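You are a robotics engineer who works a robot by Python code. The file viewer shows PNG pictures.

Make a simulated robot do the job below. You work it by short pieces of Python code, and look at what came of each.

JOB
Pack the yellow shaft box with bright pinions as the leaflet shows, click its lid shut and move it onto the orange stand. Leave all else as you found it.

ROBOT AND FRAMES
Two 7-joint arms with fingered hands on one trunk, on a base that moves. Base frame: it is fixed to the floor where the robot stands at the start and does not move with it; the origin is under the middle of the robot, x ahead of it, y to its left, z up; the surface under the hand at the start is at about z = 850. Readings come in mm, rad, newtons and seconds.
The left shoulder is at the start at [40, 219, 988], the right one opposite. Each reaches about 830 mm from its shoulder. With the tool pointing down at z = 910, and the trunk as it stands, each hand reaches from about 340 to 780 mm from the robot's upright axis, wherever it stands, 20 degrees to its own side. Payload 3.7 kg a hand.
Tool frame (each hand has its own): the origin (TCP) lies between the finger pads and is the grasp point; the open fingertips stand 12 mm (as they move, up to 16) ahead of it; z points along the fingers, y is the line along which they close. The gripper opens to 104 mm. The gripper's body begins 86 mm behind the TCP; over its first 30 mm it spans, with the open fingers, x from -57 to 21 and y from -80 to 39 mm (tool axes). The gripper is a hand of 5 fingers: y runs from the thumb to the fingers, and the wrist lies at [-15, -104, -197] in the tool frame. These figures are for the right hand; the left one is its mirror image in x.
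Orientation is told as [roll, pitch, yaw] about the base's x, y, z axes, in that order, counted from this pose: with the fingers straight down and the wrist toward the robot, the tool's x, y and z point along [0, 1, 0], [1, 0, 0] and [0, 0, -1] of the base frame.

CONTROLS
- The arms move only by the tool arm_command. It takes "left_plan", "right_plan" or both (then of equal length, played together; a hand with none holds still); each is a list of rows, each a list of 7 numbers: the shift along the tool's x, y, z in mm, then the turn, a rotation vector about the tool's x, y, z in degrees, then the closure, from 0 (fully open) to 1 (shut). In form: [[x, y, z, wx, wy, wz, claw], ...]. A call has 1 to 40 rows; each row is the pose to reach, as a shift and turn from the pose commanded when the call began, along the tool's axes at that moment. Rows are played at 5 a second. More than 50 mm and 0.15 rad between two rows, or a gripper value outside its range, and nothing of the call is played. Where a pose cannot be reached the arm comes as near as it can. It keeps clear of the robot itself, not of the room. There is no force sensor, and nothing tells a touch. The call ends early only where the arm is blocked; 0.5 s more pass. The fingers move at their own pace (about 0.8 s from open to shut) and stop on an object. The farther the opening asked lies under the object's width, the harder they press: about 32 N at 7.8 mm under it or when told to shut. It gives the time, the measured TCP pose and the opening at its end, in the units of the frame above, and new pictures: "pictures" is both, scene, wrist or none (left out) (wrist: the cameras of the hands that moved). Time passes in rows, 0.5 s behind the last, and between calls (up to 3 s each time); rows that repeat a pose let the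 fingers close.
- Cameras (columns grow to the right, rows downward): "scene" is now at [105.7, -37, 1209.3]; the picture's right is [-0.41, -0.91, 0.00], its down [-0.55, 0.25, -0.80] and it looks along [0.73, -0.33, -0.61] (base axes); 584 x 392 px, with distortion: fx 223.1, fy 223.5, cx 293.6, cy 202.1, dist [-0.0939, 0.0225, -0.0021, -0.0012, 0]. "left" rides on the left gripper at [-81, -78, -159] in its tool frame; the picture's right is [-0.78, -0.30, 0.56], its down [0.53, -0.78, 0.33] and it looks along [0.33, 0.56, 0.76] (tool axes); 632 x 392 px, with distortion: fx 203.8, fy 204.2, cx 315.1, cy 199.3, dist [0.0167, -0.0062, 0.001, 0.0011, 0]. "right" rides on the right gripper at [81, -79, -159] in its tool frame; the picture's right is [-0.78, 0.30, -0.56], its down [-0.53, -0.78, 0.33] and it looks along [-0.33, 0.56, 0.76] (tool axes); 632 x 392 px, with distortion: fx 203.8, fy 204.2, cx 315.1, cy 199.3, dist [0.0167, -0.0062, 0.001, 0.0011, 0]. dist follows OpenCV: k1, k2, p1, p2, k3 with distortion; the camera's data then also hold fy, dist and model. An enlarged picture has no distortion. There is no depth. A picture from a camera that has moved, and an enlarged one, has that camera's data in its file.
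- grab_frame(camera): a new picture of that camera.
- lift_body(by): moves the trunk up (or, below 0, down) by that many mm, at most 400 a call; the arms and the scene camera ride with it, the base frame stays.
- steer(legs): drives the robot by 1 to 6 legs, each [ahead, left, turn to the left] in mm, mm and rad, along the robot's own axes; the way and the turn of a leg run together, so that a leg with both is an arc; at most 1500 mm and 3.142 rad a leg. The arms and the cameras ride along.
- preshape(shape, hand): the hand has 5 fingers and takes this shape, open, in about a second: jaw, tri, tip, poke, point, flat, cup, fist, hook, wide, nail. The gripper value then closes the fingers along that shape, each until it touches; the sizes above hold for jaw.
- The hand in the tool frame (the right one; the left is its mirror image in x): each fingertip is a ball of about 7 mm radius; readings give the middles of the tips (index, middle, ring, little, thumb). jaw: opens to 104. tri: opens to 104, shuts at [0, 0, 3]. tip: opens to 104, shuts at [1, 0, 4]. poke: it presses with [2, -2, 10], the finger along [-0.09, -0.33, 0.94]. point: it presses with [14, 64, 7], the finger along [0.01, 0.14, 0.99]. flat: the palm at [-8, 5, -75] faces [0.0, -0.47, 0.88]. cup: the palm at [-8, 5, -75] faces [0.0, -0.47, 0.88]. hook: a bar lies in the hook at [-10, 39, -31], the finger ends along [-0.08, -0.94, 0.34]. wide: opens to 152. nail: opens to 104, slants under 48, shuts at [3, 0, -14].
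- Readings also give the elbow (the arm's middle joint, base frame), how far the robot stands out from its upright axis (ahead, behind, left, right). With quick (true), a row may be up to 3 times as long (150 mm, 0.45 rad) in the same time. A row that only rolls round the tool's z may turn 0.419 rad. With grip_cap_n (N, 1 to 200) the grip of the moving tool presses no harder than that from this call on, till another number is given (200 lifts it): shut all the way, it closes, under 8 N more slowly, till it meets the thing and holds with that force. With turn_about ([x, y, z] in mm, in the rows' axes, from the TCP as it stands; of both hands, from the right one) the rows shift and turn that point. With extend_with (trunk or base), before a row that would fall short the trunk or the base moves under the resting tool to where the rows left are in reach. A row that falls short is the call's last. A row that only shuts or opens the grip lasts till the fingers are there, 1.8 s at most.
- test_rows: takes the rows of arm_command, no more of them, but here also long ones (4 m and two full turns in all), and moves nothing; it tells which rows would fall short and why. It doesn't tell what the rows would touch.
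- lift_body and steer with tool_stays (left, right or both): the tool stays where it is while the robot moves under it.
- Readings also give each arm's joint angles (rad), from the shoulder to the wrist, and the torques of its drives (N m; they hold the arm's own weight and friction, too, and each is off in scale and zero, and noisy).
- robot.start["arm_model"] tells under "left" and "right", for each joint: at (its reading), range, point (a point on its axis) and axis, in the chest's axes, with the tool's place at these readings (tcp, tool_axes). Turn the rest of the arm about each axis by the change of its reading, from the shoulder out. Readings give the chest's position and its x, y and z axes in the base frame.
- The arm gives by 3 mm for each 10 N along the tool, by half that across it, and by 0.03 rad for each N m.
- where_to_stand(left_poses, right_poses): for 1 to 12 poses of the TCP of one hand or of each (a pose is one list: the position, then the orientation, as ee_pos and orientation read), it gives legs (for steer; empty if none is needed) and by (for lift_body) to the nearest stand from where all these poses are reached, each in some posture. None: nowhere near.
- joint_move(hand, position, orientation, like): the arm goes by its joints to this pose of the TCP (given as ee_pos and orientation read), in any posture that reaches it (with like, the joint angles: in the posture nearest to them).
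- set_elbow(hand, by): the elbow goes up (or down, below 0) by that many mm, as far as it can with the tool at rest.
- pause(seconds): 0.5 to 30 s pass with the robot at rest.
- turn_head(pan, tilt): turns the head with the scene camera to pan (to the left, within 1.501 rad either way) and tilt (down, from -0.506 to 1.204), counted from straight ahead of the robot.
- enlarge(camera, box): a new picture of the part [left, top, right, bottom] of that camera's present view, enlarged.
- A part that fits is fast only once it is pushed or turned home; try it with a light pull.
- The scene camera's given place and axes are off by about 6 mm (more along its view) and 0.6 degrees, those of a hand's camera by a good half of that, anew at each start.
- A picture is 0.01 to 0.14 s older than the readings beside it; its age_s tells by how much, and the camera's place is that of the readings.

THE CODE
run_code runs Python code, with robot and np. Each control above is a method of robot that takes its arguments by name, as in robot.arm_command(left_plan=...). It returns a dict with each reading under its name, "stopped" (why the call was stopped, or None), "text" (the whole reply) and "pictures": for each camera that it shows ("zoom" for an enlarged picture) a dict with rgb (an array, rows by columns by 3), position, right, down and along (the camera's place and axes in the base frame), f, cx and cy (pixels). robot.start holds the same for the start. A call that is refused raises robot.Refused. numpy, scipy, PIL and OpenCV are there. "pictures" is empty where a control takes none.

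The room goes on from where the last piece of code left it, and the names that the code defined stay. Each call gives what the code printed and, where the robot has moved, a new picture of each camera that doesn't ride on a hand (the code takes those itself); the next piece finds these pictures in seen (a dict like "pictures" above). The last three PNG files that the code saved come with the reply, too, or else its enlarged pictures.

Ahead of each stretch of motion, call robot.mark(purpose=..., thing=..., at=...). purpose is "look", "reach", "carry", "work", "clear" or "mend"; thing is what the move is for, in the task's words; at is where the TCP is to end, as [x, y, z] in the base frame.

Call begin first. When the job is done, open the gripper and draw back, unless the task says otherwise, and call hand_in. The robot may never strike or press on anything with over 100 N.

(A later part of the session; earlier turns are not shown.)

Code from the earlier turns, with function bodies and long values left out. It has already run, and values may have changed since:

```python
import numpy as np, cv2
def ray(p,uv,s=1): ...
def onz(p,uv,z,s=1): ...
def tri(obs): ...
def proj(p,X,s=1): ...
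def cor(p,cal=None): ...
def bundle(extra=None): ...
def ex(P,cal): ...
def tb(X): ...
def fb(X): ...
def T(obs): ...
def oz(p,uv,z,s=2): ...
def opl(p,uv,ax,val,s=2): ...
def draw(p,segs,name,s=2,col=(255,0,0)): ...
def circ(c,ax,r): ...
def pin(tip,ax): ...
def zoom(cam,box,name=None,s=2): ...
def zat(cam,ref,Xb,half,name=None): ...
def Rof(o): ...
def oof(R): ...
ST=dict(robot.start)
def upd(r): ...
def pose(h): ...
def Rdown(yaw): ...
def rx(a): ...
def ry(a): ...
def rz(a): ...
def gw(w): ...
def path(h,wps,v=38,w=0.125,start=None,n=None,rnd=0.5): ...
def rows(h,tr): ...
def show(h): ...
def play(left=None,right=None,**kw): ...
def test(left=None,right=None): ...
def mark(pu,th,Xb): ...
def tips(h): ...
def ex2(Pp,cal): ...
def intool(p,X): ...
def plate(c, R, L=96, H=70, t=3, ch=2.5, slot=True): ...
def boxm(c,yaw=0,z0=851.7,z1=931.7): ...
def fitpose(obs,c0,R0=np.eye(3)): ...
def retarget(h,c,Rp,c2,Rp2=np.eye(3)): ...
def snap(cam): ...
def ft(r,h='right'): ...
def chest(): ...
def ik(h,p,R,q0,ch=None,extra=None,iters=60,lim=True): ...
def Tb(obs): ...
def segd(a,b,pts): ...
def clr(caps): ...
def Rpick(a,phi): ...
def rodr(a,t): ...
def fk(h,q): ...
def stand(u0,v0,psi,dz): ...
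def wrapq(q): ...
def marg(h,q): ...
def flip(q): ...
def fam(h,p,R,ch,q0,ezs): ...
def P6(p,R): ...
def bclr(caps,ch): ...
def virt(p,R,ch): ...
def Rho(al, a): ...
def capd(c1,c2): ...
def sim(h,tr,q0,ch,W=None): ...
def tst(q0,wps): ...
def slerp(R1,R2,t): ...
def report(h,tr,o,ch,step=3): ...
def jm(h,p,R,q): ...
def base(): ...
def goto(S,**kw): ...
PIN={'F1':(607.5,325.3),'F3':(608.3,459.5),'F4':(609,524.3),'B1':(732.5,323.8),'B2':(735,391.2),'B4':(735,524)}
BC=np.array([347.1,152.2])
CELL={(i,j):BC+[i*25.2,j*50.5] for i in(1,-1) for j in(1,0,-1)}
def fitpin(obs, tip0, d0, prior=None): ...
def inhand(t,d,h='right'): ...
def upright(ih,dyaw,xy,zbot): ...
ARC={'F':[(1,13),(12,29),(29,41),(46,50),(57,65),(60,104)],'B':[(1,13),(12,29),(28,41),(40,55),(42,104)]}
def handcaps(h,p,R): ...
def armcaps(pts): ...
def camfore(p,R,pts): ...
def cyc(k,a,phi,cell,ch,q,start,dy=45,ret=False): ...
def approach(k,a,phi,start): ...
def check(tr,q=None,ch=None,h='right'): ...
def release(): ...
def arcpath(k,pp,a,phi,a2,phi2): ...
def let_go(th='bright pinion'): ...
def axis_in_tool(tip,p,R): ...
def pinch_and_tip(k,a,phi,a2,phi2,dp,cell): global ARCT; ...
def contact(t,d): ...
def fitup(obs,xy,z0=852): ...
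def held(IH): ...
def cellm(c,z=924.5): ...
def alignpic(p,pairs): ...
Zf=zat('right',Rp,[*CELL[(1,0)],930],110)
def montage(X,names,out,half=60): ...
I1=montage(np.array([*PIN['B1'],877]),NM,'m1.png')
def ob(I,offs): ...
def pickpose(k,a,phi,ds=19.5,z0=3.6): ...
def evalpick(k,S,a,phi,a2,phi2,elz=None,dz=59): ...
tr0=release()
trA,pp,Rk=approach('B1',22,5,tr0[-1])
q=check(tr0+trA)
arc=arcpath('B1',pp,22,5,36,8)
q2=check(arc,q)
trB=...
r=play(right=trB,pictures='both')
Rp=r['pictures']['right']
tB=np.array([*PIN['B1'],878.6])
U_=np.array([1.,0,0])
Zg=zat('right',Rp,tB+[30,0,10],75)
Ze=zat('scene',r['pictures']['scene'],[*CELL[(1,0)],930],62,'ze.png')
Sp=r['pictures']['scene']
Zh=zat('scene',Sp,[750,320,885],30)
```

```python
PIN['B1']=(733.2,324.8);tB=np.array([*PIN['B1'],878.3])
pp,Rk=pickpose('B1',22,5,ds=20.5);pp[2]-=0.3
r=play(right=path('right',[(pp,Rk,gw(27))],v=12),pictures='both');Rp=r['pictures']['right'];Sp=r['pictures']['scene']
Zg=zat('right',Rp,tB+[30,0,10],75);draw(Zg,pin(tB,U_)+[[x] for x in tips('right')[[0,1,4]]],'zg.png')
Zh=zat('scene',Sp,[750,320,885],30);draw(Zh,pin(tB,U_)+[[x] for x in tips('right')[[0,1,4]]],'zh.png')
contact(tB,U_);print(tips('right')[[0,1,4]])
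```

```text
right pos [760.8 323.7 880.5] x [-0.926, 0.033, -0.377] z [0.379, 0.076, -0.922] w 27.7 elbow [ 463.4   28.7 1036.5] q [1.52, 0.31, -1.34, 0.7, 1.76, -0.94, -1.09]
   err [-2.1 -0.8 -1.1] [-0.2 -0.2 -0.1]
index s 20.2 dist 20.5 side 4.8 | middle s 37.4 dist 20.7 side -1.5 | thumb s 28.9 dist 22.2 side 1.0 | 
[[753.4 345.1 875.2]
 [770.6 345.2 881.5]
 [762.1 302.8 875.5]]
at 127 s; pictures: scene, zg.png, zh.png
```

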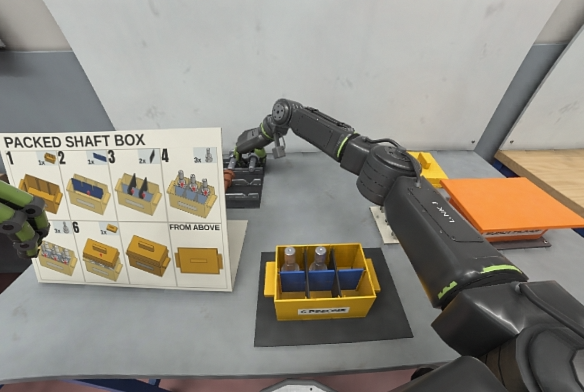

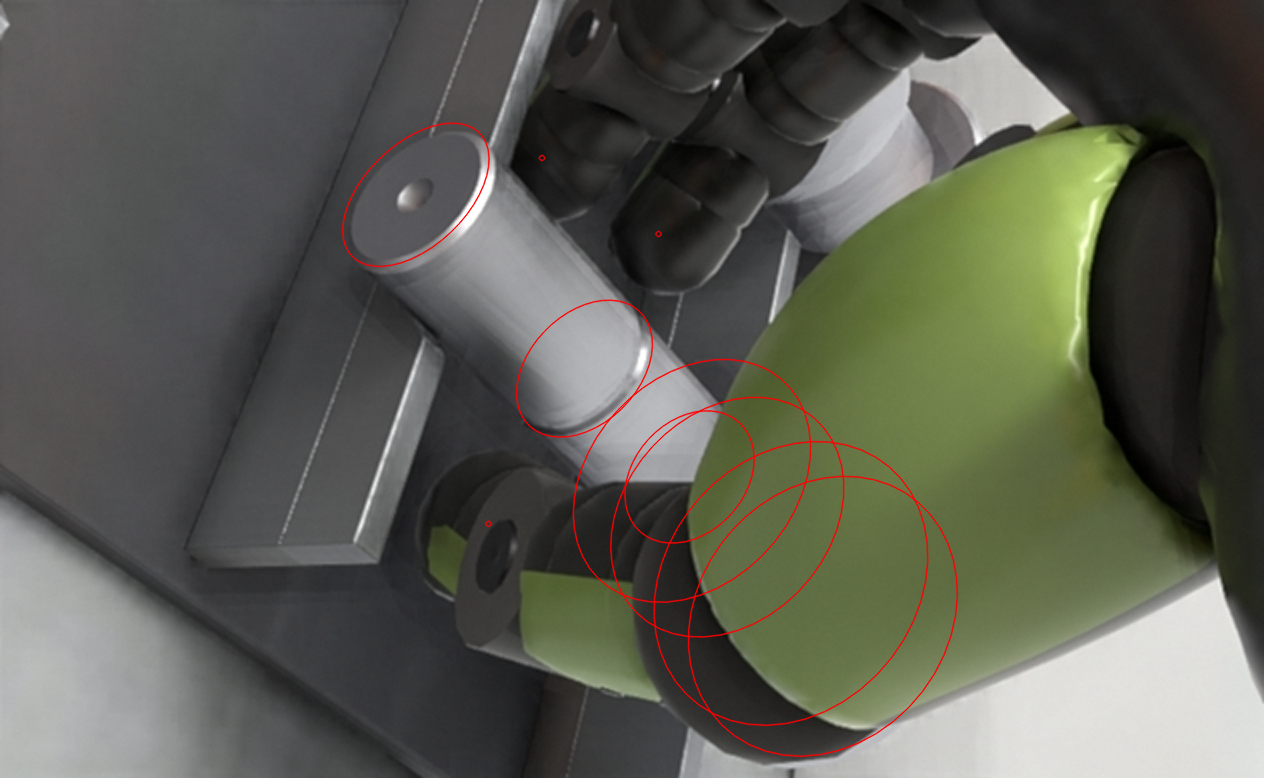

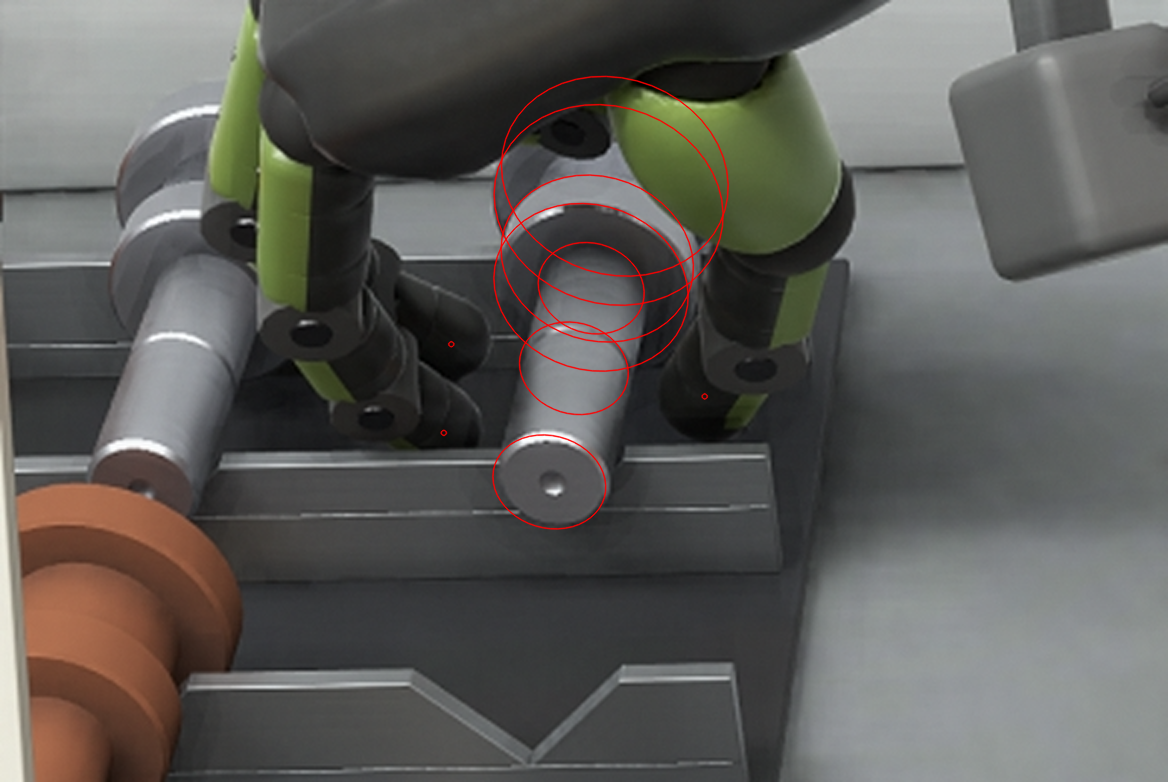

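```python
p,R=pose('right');pp=p+[0.7,0.7,1.1]
r=play(right=[(pp,R,gw(24)),(pp,R,1.0)],grip_cap_n=10,pictures='wrist');print(ft(r));contact(tB,U_)
Zg=zat('right',r['pictures']['right'],tB+[30,0,10],75);draw(Zg,pin(tB,U_)+[[x] for x in tips('right')[[0,1,4]]],'zg.png')
```

```text
right pos [762.5 323.6 882.1] x [-0.926, 0.033, -0.377] z [0.379, 0.076, -0.922] w 20.1 elbow [ 463.9   29.7 1035.4] q [1.52, 0.31, -1.34, 0.69, 1.76, -0.94, -1.09]
   err [ 1.  -0.8  0.5] [0. 0. 0.]
(20.1, [[8.0, 14.0, 2.6], [-8.9, 13.4, 2.7], [0.4, -14.5, 1.3]])
index s 22.9 dist 13.2 side 1.5 | middle s 38.6 dist 13.4 side -4.8 | thumb s 29.4 dist 15.6 side -2.5 |
at 128 s; pictures: scene, zg.png
```

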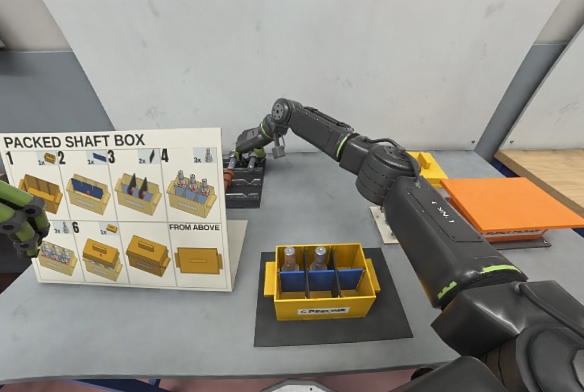

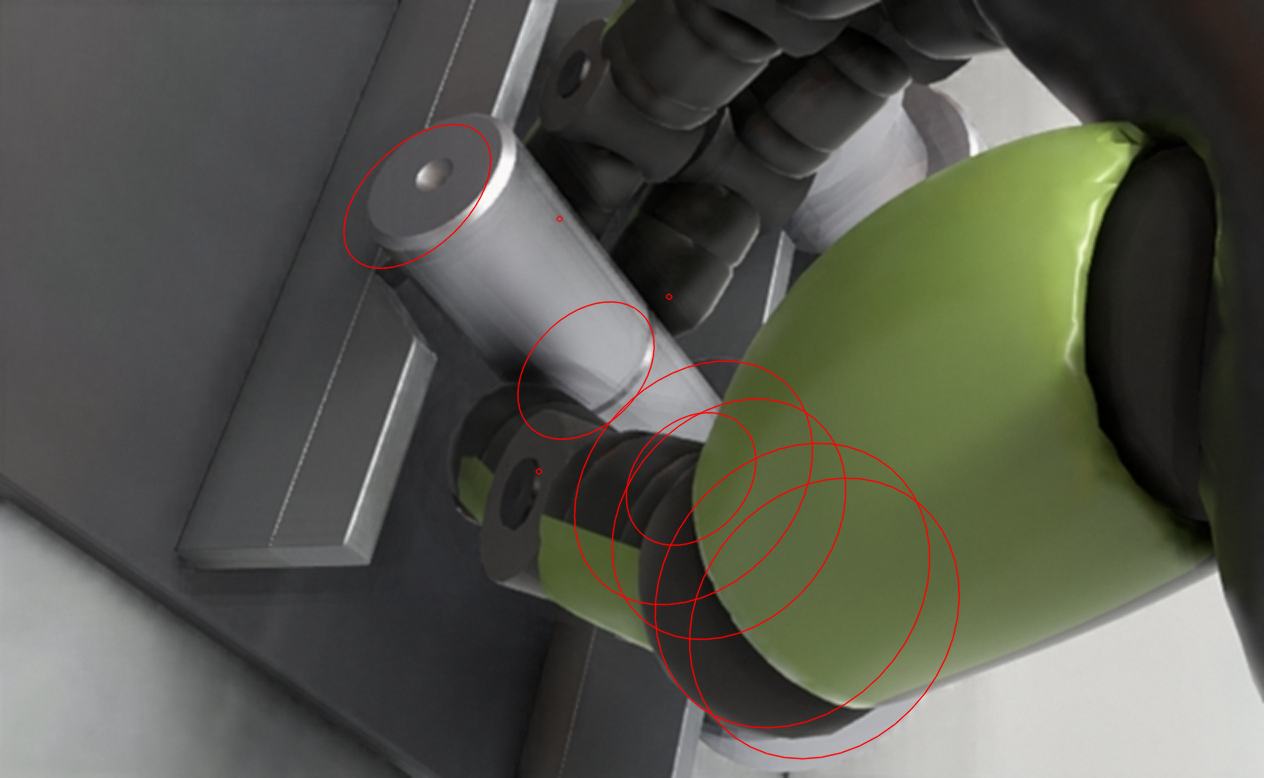

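```python
Sp=snap('scene');print(ft(ST))
Zh=zat('scene',Sp,[750,320,885],30);draw(Zh,pin(tB,U_)+[[x] for x in tips('right')[[0,1,4]]],'zh.png')
Rp=snap('right');print(ft(ST));Zg=zat('right',Rp,tB+[25,0,10],50,'zg.png')
```

```text
(20.1, [[8.0, 14.0, 2.6], [-8.9, 13.4, 2.7], [0.4, -14.5, 1.3]])
(20.1, [[8.0, 14.0, 2.6], [-8.9, 13.4, 2.7], [0.4, -14.5, 1.3]])
at 128 s; pictures: zh.png, zg.png
```

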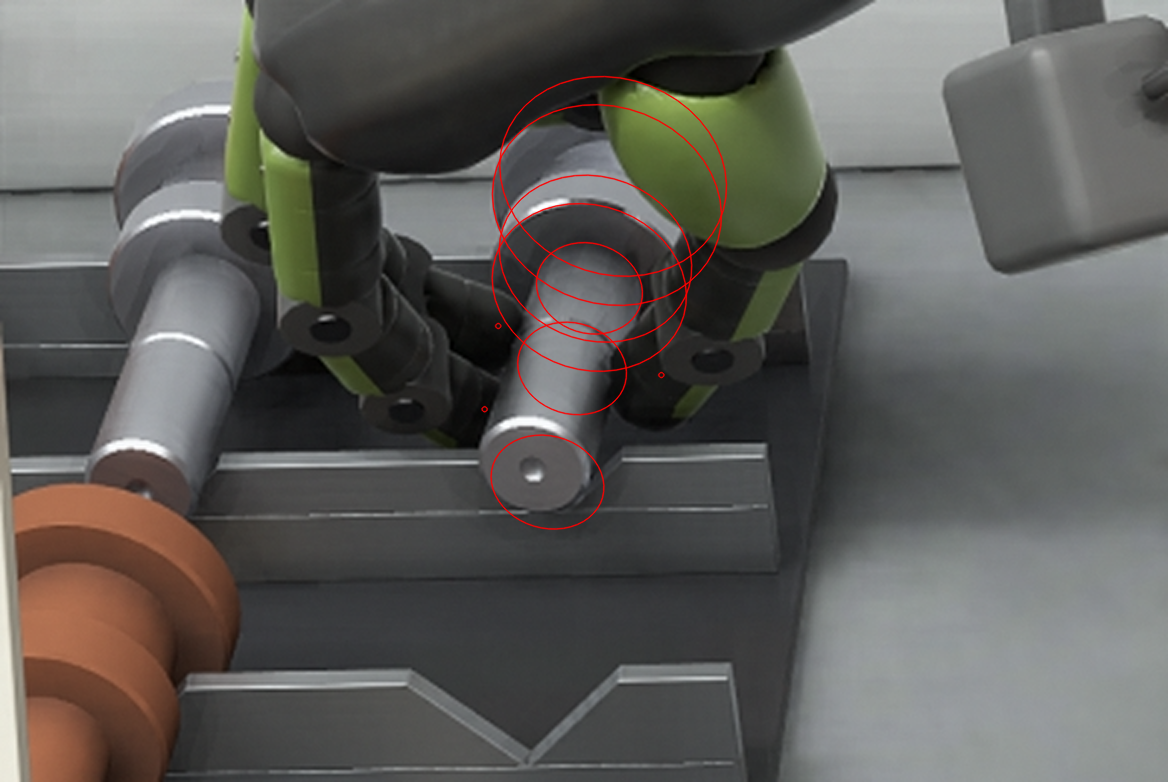

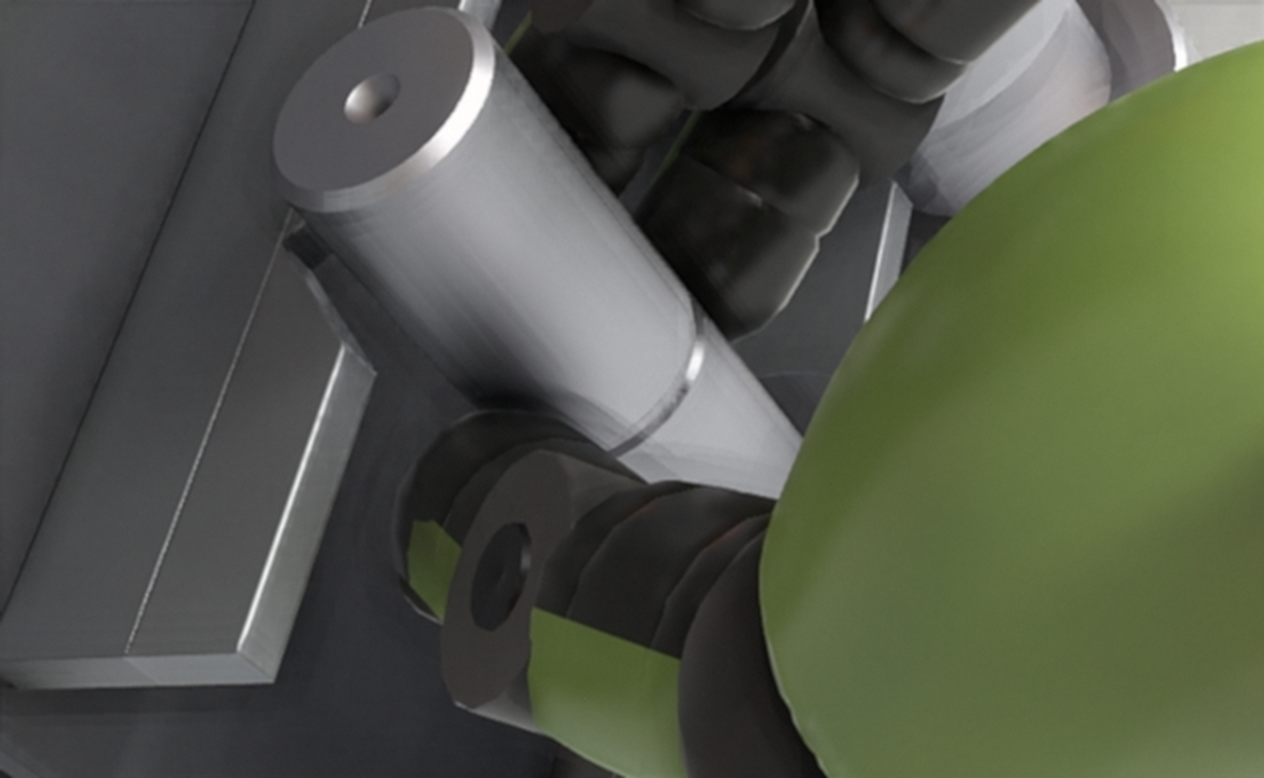

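```python
print(r['text']); print(T([(Zg,(372,98)),(Zh,(533,470))]))
```

```text
time_s: 128.2
left_ee_pos: [416.5, 387.7, 1089.9]
left_orientation: [-0.006, -0.003, -1.284]
left_grip_width: 36.9
left_shape: tri
left_fingertips: [[-7.9, 24.6, 3.3], [8.8, 24.4, 3.7], [25.0, -6.8, -55.6], [36.4, -8.7, -61.8], [0.3, -25.7, 2.8]]
left_joint angles: [1.607, 1.045, -0.682, 1.979, 2.157, -1.737, -0.091]
left_joint torques: [12.43, 0.47, 4.71, -1.45, 0.02, 0.61, 0.01]
left_elbow: [303.5, 662.9, 1069.4]
right_ee_pos: [825.9, 63.5, 882.1]
right_orientation: [-0.388, -0.083, 1.244]
right_grip_width: 20.1
right_shape: tri
right_fingertips: [[8.0, 14.0, 2.6], [-8.9, 13.4, 2.7], [-25.3, -6.4, -63.2], [-36.0, -8.4, -69.0], [0.4, -14.5, 1.3]]
right_joint angles: [1.52, 0.309, -1.335, 0.691, 1.761, -0.944, -1.094]
right_joint torques: [22.54, -0.35, 5.37, 2.38, 0.58, 0.92, -0.04]
right_elbow: [449.1, -119.8, 1035.4]
right joints allow a turn about the tool's z of: [0.349, -0.175]
trunk travel left (down, up): [-283.0, 188.0]
robot x, y, heading: [99.4, 173.2, 0.009]
stands out: [762.0, 404.0, 566.0, 366.0]
chest position: [100.7, 175.0, 1047.2]
chest axes: [[1.0, 0.009, -0.0021], [-0.009, 1.0, -0.0005], [0.0021, 0.0005, 1.0]]
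head pan, tilt: [-0.351, 0.723]
(array([732.8, 326.6, 880.7]), [0.2, 0.2])
at 128 s; pictures: none, as the robot has not moved
```

```python
mark('carry','bright pinion',[*CELL[(1,-1)],933])
pp=pose('right')[0]+[0,1.0,0]
def arcW(k,pp,a,phi,a2,phi2,A=None):
    A=A or ARC[k[0]];n=len(A)
    return [(pp+[du,0,dz],Rpick(a+(a2-a)*min(1,max(0,(i-0.5)/(n-2.5))),phi+(phi2-phi)*min(1,(i+1)/(n-2))),None) for i,(du,dz) in enumerate(A)]
W=arcW('B1',pp,22,5,36,7)
r=play(right=path('right',W[:2],v=8),pictures='both');print(ft(r))
Zg=zat('right',r['pictures']['right'],pose('right')[0]+[5,0,-5],75,'zg.png')
Zh=zat('scene',r['pictures']['scene'],[770,320,900],30,'zh.png')
```

```text
right pos [775.3 326.2 910.6] x [-0.909, 0.039, -0.414] z [0.416, 0.104, -0.903] w 17.4 elbow [ 462.7   38.  1047.7] q [1.55, 0.29, -1.3, 0.64, 1.77, -0.96, -1.15]
   err [ 0.8  1.6 -0.5] [0.  0.2 0.5]
(17.4, [[9.4, 13.8, 3.8], [-8.0, 11.6, 2.3], [0.8, -13.2, 2.1]])
at 130 s; pictures: scene, zg.png, zh.png
```

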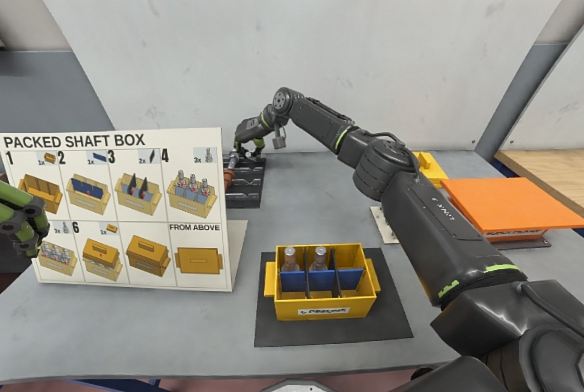

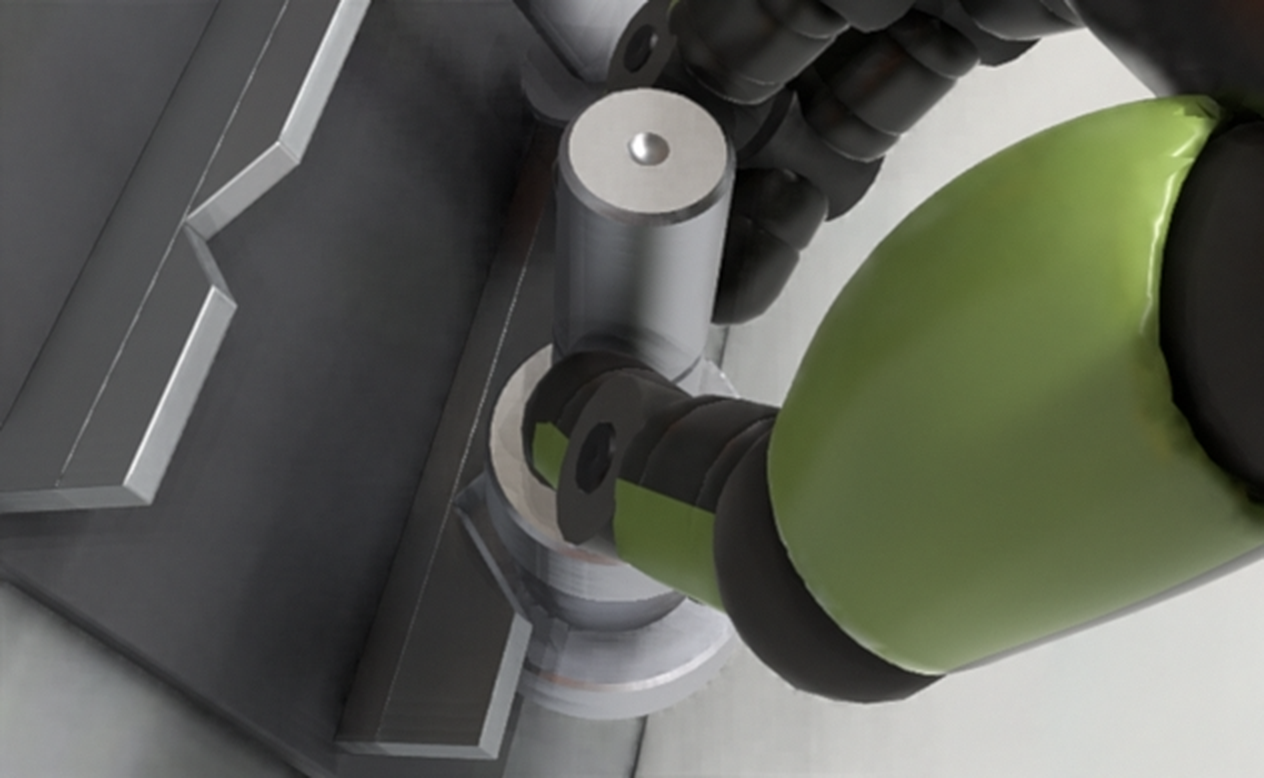

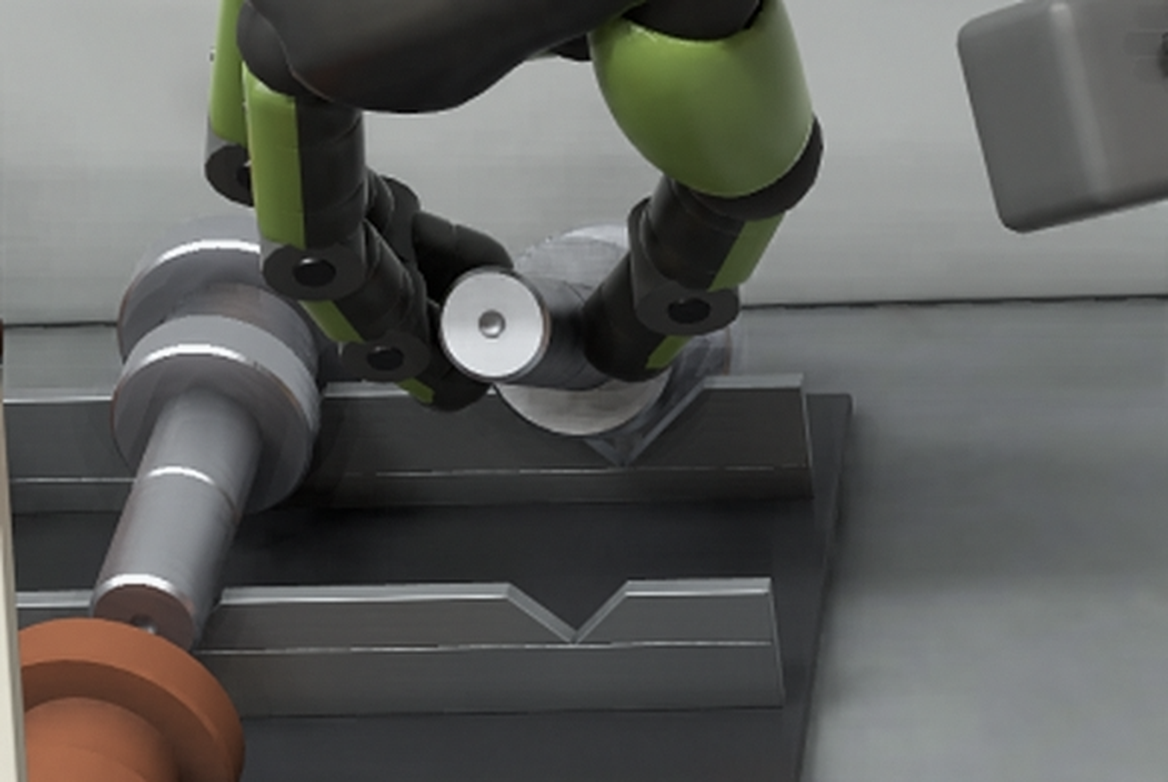

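```python
obs=[(Zg,(0,0),np.array([(647,148)])),(Zh,(0,0),np.array([(491,324)])),
(Zg,(59.5,16.7),np.array([(489,430),(508,375),(548,346),(503,495),(565,557),(735,390)])),
(Zg,(87,20.7),np.array([(545,672),(620,690),(700,668)])),
(Zh,(59.5,16.7),np.array([(500,398),(575,434),(655,392)]))]
t,d=fitpin(obs,[750,330,920],[0.87,-0.05,-0.5]);contact(t,d)
draw(Zg,pin(t,d),'zg.png')
```

```text
tip [751.5 330.2 921.2] dir [0.85, -0.053, -0.523] bottom [834.  325.1 870.4] rms 2.3
index s 22.3 dist 12.8 side 6.1 | middle s 31.0 dist 13.5 side -9.0 | thumb s 28.8 dist 15.3 side -1.9 |
at 130 s; pictures: zg.png
```

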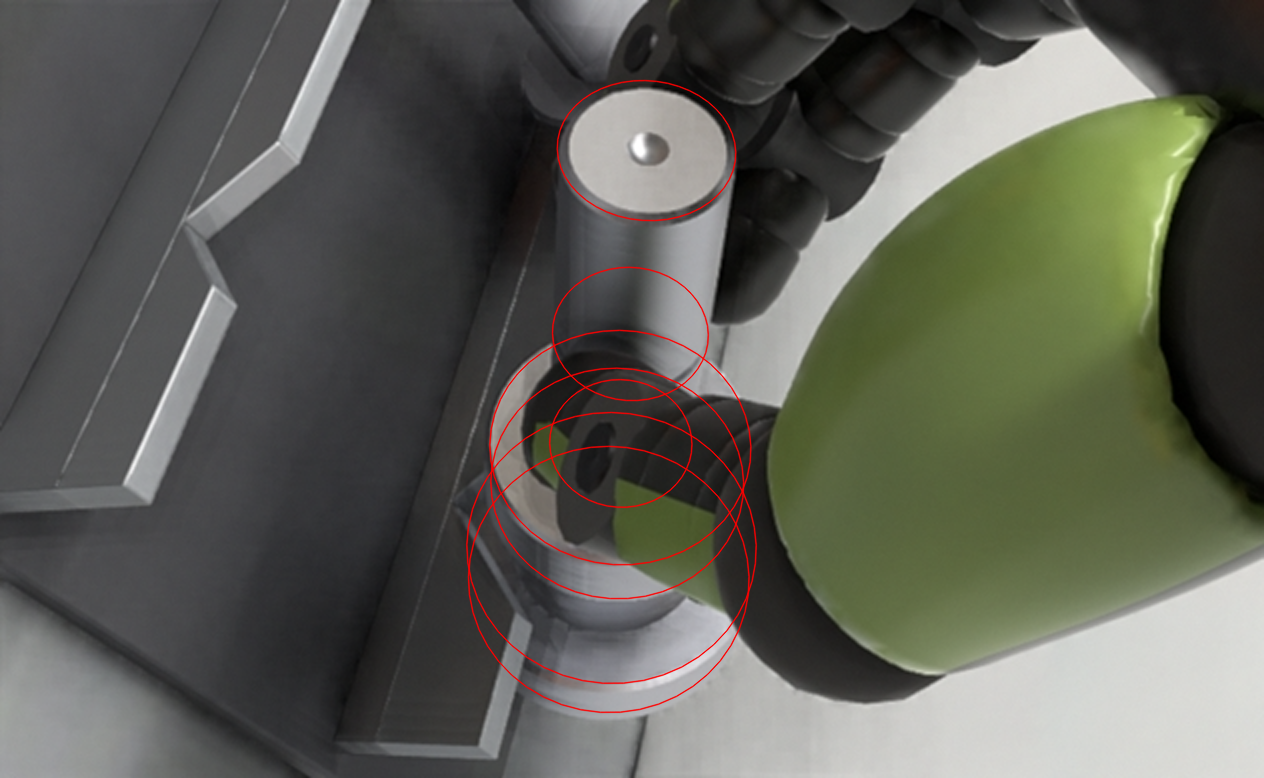

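```python
tr=path('right',W[2:],v=10);check(tr)
r=play(right=tr,pictures='both');print(ft(r))
Zg=zat('right',r['pictures']['right'],pose('right')[0]+[5,0,-22],75,'zg.png')
Zh=zat('scene',r['pictures']['scene'],pose('right')[0]+[5,0,-22],30,'zh.png')
```

```text
n 11 arm 119@0 hand 44@10 err 0.000 marg 0.57 q4min 0.61 elz 1047-1078 tops 69 cf 26 body 427
right pos [804.8 323.8 986.8] x [-0.811, 0.077, -0.581] z [0.586, 0.097, -0.805] w 10.0 elbow [ 462.5   33.7 1077.6] q [1.66, 0.29, -1.33, 0.65, 1.71, -0.87, -1.15]
   err [ 0.2 -0.8  0.7] [ 0.1  0.2 -0.3]
(10.0, [[8.8, 13.7, 5.9], [-9.4, 11.3, 3.2], [1.5, -11.9, 3.0]])
at 133 s; pictures: scene, zg.png, zh.png
```

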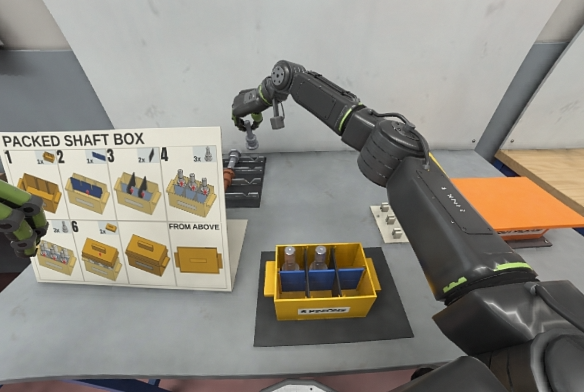

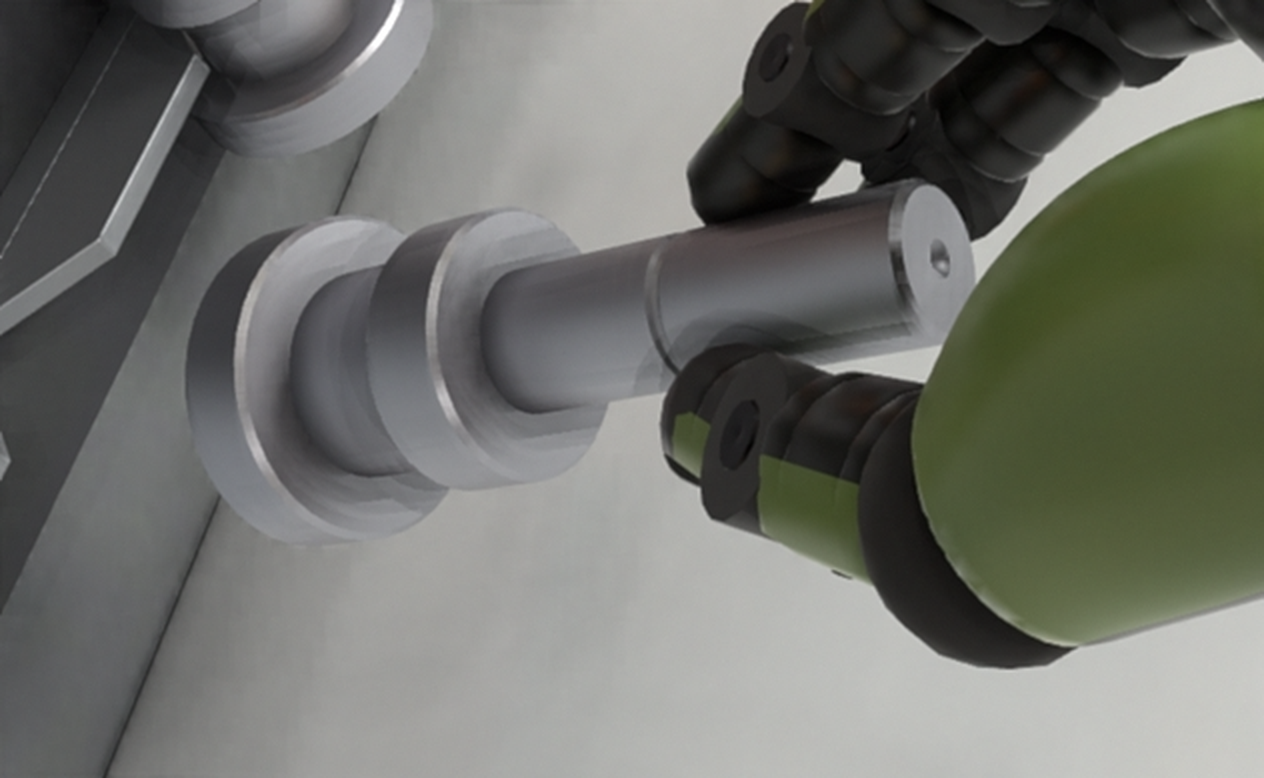

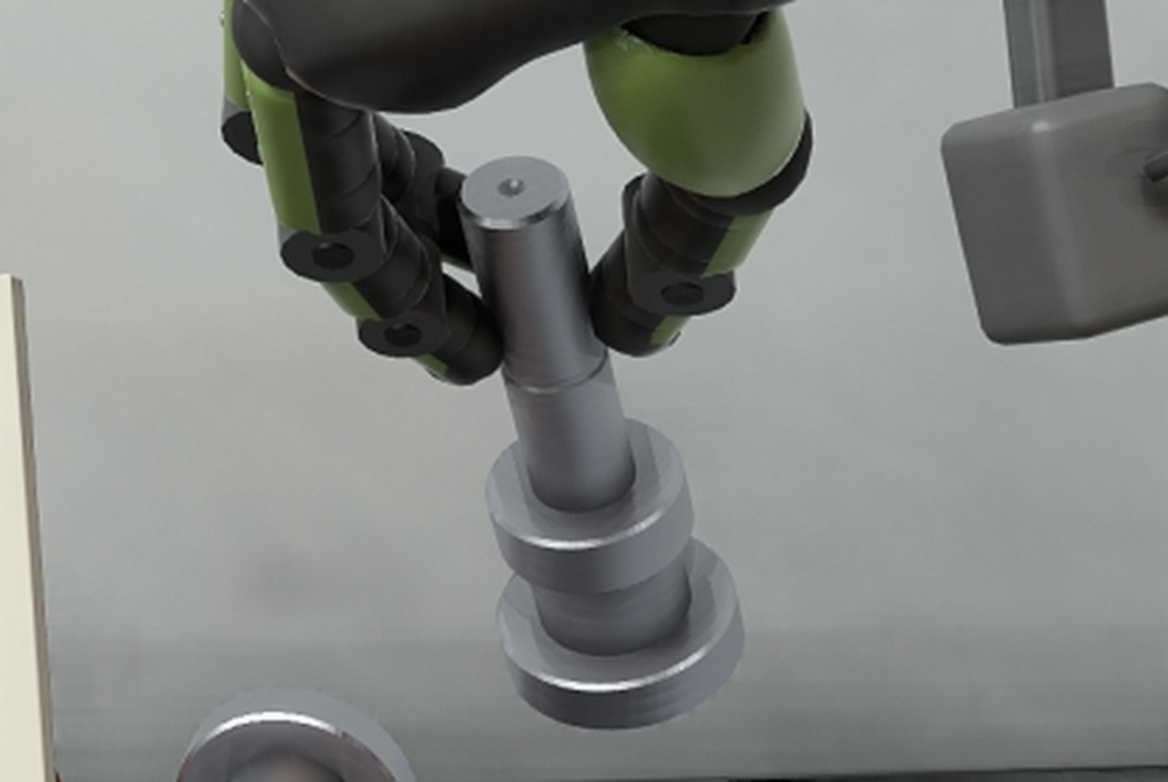

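```python
obs=[(Zg,(0,0),np.array([(939,258)])),(Zh,(0,0),np.array([(511,186)])),
(Zg,(59.5,16.7),np.array([(426,330),(447,243),(505,209),(450,425),(520,484),(565,235),(595,440)])),
(Zg,(87,20.7),np.array([(235,370),(262,268),(335,215),(262,478),(350,540),(430,515)])),
(Zh,(59.5,16.7),np.array([(487,490),(520,538),(575,549),(650,520),(686,470),(650,425)])),
(Zh,(87,20.7),np.array([(497,625),(540,682),(610,692),(690,668),(740,600)]))]
t,d=fitpin(obs,pose('right')[0]+[0,0,20],[0.2,-0.1,-1]);contact(t,d)
IH=inhand(t,d);print(IH[:2])
p,R=pose('right')
for dy in (20,28,35,42):
    pa,Ra_=upright(IH,dy,CELL[(1,-1)],941)
    tr=path('right',[([720,255,1000],slerp(R,Ra_,0.15),None),([560,165,1030],slerp(R,Ra_,0.6),None),(pa+[0,0,12],Ra_,None),(pa,Ra_,None)],v=36)
    print(dy,pa,np.round(Ra_[:,2],2),end=' ');q=check(tr+path('right',[(pa-[0,0,87],Ra_,None)],start=tr[-1]));print(np.round(q,2).tolist())
```

```text
tip [ 796.4  327.3 1004.5] dir [0.265, -0.029, -0.964] bottom [822.1 324.4 911. ] rms 4.6
index s 25.9 dist 12.4 side 2.7 | middle s 17.5 dist 15.8 side -13.2 | thumb s 24.4 dist 14.4 side -3.0 | 
(array([ -3.3,   5.6, -18.8]), array([ 0.3, -0.1,  0.9]))
20 [ 376.4  100.1 1018.6] [ 0.3  0.2 -0.9] n 20 arm 135@0 hand 56@0 err 0.000 marg 0.00 q4min 0.75 elz 1050-1079 tops 78 cf 30 body 133
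[1.62, 1.68, -1.34, 2.51, 2.1, -0.93, -0.86]
28 [ 376.6  100.7 1018.6] [ 0.2  0.3 -0.9] n 20 arm 135@0 hand 56@0 err 0.000 marg 0.07 q4min 0.75 elz 1052-1077 tops 75 cf 21 body 130
[1.56, 1.64, -1.3, 2.44, 2.21, -0.99, -1.05]
35 [ 376.7  101.2 1018.6] [ 0.2  0.3 -0.9] n 20 arm 134@0 hand 56@0 err 0.000 marg 0.13 q4min 0.75 elz 1052-1077 tops 72 cf 12 body 128
[1.51, 1.59, -1.27, 2.38, 2.29, -1.05, -1.2]
42 [ 376.7  101.8 1018.6] [ 0.2  0.3 -0.9] n 20 arm 134@0 hand 56@0 err 0.000 marg 0.19 q4min 0.75 elz 1050-1077 tops 70 cf 2 body 128
[1.47, 1.54, -1.23, 2.33, 2.35, -1.13, -1.31]
at 133 s; pictures: none, as the robot has not moved
```

```python
def hover(c,half=62):
    global Ze,Zf,Sp,Rp
    Sp=r['pictures']['scene'];Rp=r['pictures']['right'];t,d=held(IH)
    Ze=zat('scene',Sp,[*CELL[c],955],half);draw(Ze,pin(t,d)+cellm(c)+boxm(BC)[:1],'ze.png')
    Zf=zat('right',Rp,[*CELL[c],965],110);draw(Zf,pin(t,d)+cellm(c)+boxm(BC)[:1],'zf.png')
    print(t,d,t+97*d,'cell',CELL[c])
IH=inhand(t+[2,0,0],d)
pa,Ra_=upright(IH,32,CELL[(1,-1)],942)
tr=path('right',[([720,255,1000],slerp(R,Ra_,0.15),None),([560,165,1030],slerp(R,Ra_,0.6),None),(pa+[0,0,12],Ra_,None),(pa,Ra_,None)],v=32)
r=play(right=tr,pictures='both');print(ft(r));hover((1,-1))
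```

```text
right pos [ 373.7   99.4 1018. ] x [-0.84, -0.413, -0.351] z [0.241, 0.295, -0.924] w 10.0 elbow [ 281.6 -282.1 1058. ] q [1.65, 1.51, -1.05, 2.31, 2.39, -1.22, -0.94]
   err [-1.3 -0.6 -2.1] [ 0.4 -0.4 -0.2]
(10.0, [[8.8, 13.7, 5.9], [-9.4, 11.3, 3.2], [1.5, -13.5, 3.6]])
[ 370.9  101.  1036.8] [ 0.  0. -1.] [371.6 101.6 939.9] cell [372.3 101.7]
at 137 s; pictures: scene, ze.png, zf.png
```

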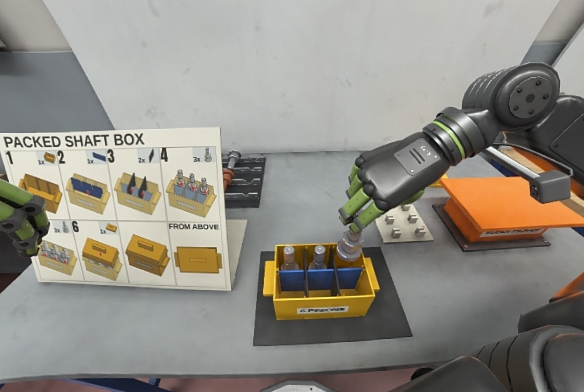

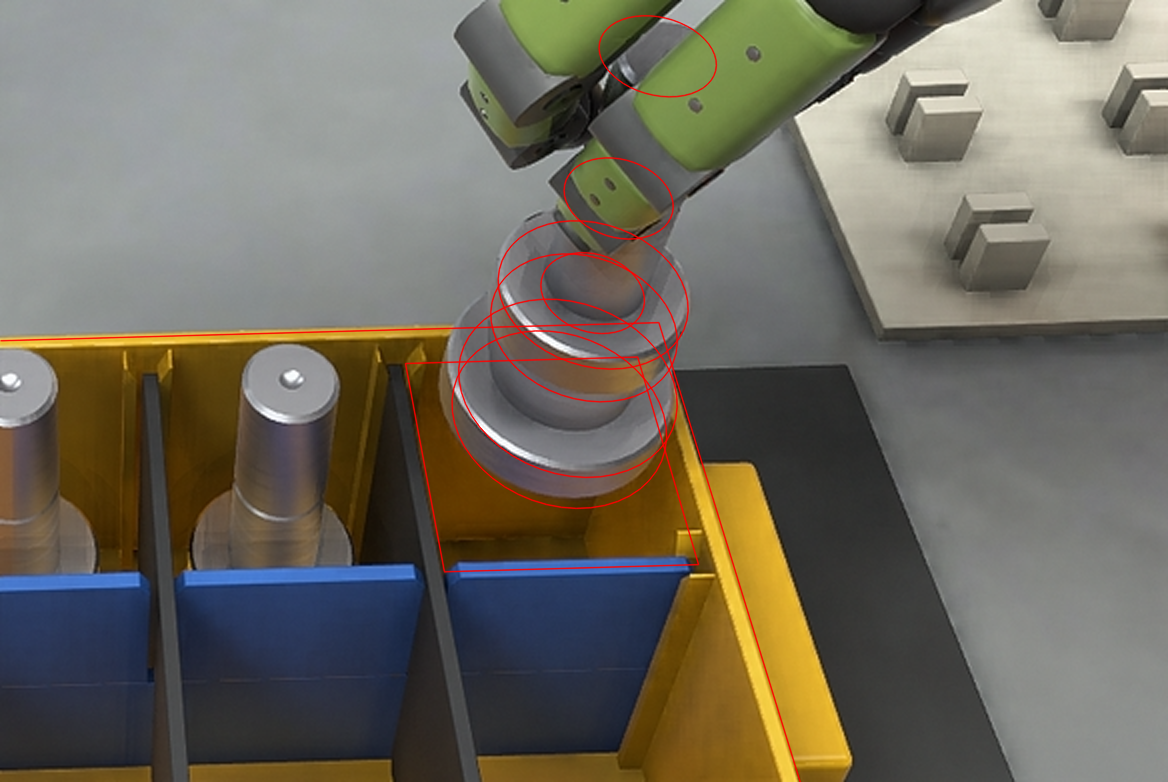

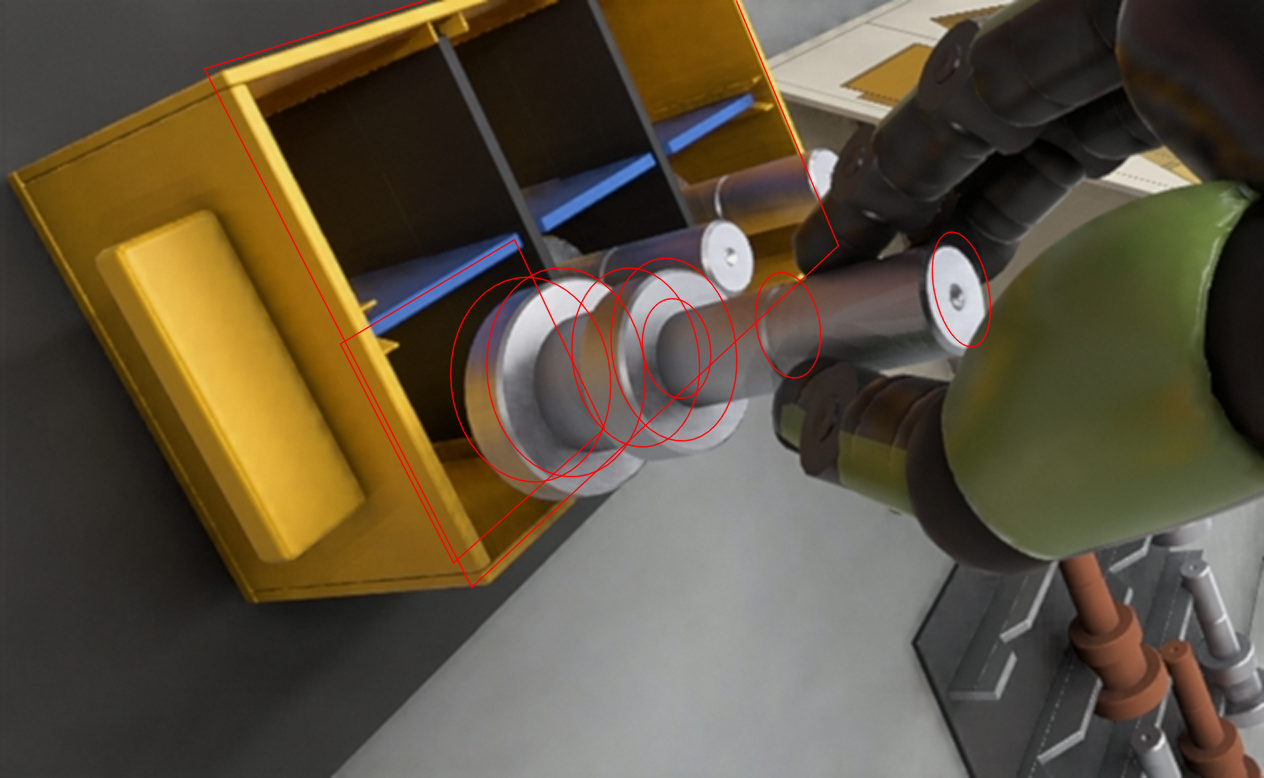

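```python
t,d=held(IH)
Zf2=alignpic(Zf,[((295.1,74.2,931.7),(218,73)),((399.1,74.2,931.7),(485,584)),((348.6,125.45,924.5),(523,243)),((348.6,77.5,924.5),(378,333))])
obs=[(Zf2,(87,20.7),np.array([(496,370),(510,310),(570,278),(520,450),(595,495),(635,470)])),
(Zf2,(59.5,16.7),np.array([(617,345),(632,290),(675,267),(640,422),(695,453),(738,425)])),
(Zf2,(0,0),np.array([(957,296)])),
(Ze,(87,20.7),np.array([(443,365),(470,428),(520,462),(575,472),(635,452),(672,400)])),
(Ze,(59.5,16.7),np.array([(497,272),(525,328),(605,360),(660,343),(686,297)]))]
t3,d3=fitpin(obs,t,d)
t4,d4=fitpin([(Zf if o[0] is Zf2 else o[0],)+o[1:] for o in obs],t,d)
```

```text
cam shift [-1.6 -3.9  0.2] res [10.0, -2.0, 4.0, -4.0, 6.0, -4.0, -20.0, 9.0]
tip [ 371.    98.3 1034.8] dir [0.045, 0.042, -0.998] bottom [375.3 102.3 938. ] rms 4.2
tip [ 371.    98.8 1037.1] dir [0.044, 0.049, -0.998] bottom [375.2 103.6 940.3] rms 3.7
at 137 s; pictures: none, as the robot has not moved
```

```python
tm=np.array([371,98.6,1036]);dm=np.array([0.044,0.045,-1]);dm/=np.linalg.norm(dm)
IH=inhand(tm,dm)
def enter(c,off=(-0.3,0),z1=935):
    global r
    pa,Ra_=upright(IH,0,CELL[c]+off,z1);print(pa)
    r=play(right=path('right',[(pa,Ra_,None),(pa-[0,0,25],Ra_,None)],v=11),pictures='both');print(ft(r))
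    t,d=held(IH)
    draw(zat('scene',r['pictures']['scene'],[*CELL[c],940],62),pin(t,d),'ze.png')
    draw(zat('right',r['pictures']['right'],[*CELL[c],950],110),pin(t,d),'zf.png');print(t,d,t+97*d)
enter((1,-1))
```

```text
[ 373.9  101.7 1013.9]
right pos [374.4 101.5 989.5] x [-0.851, -0.438, -0.29] z [0.195, 0.25, -0.948] w 10.9 elbow [ 292.1 -281.  1057.5] q [1.59, 1.49, -1.09, 2.32, 2.34, -1.21, -0.94]
   err [ 0.5 -0.2  0.6] [-0.3  0.2  0.6]
(10.9, [[7.9, 14.2, 5.2], [-7.3, 11.2, 3.1], [1.5, -13.5, 3.6]])
[ 372.5  101.6 1007.6] [-0. -0. -1.] [372.2 101.1 910.6]
at 139 s; pictures: scene, ze.png, zf.png
```

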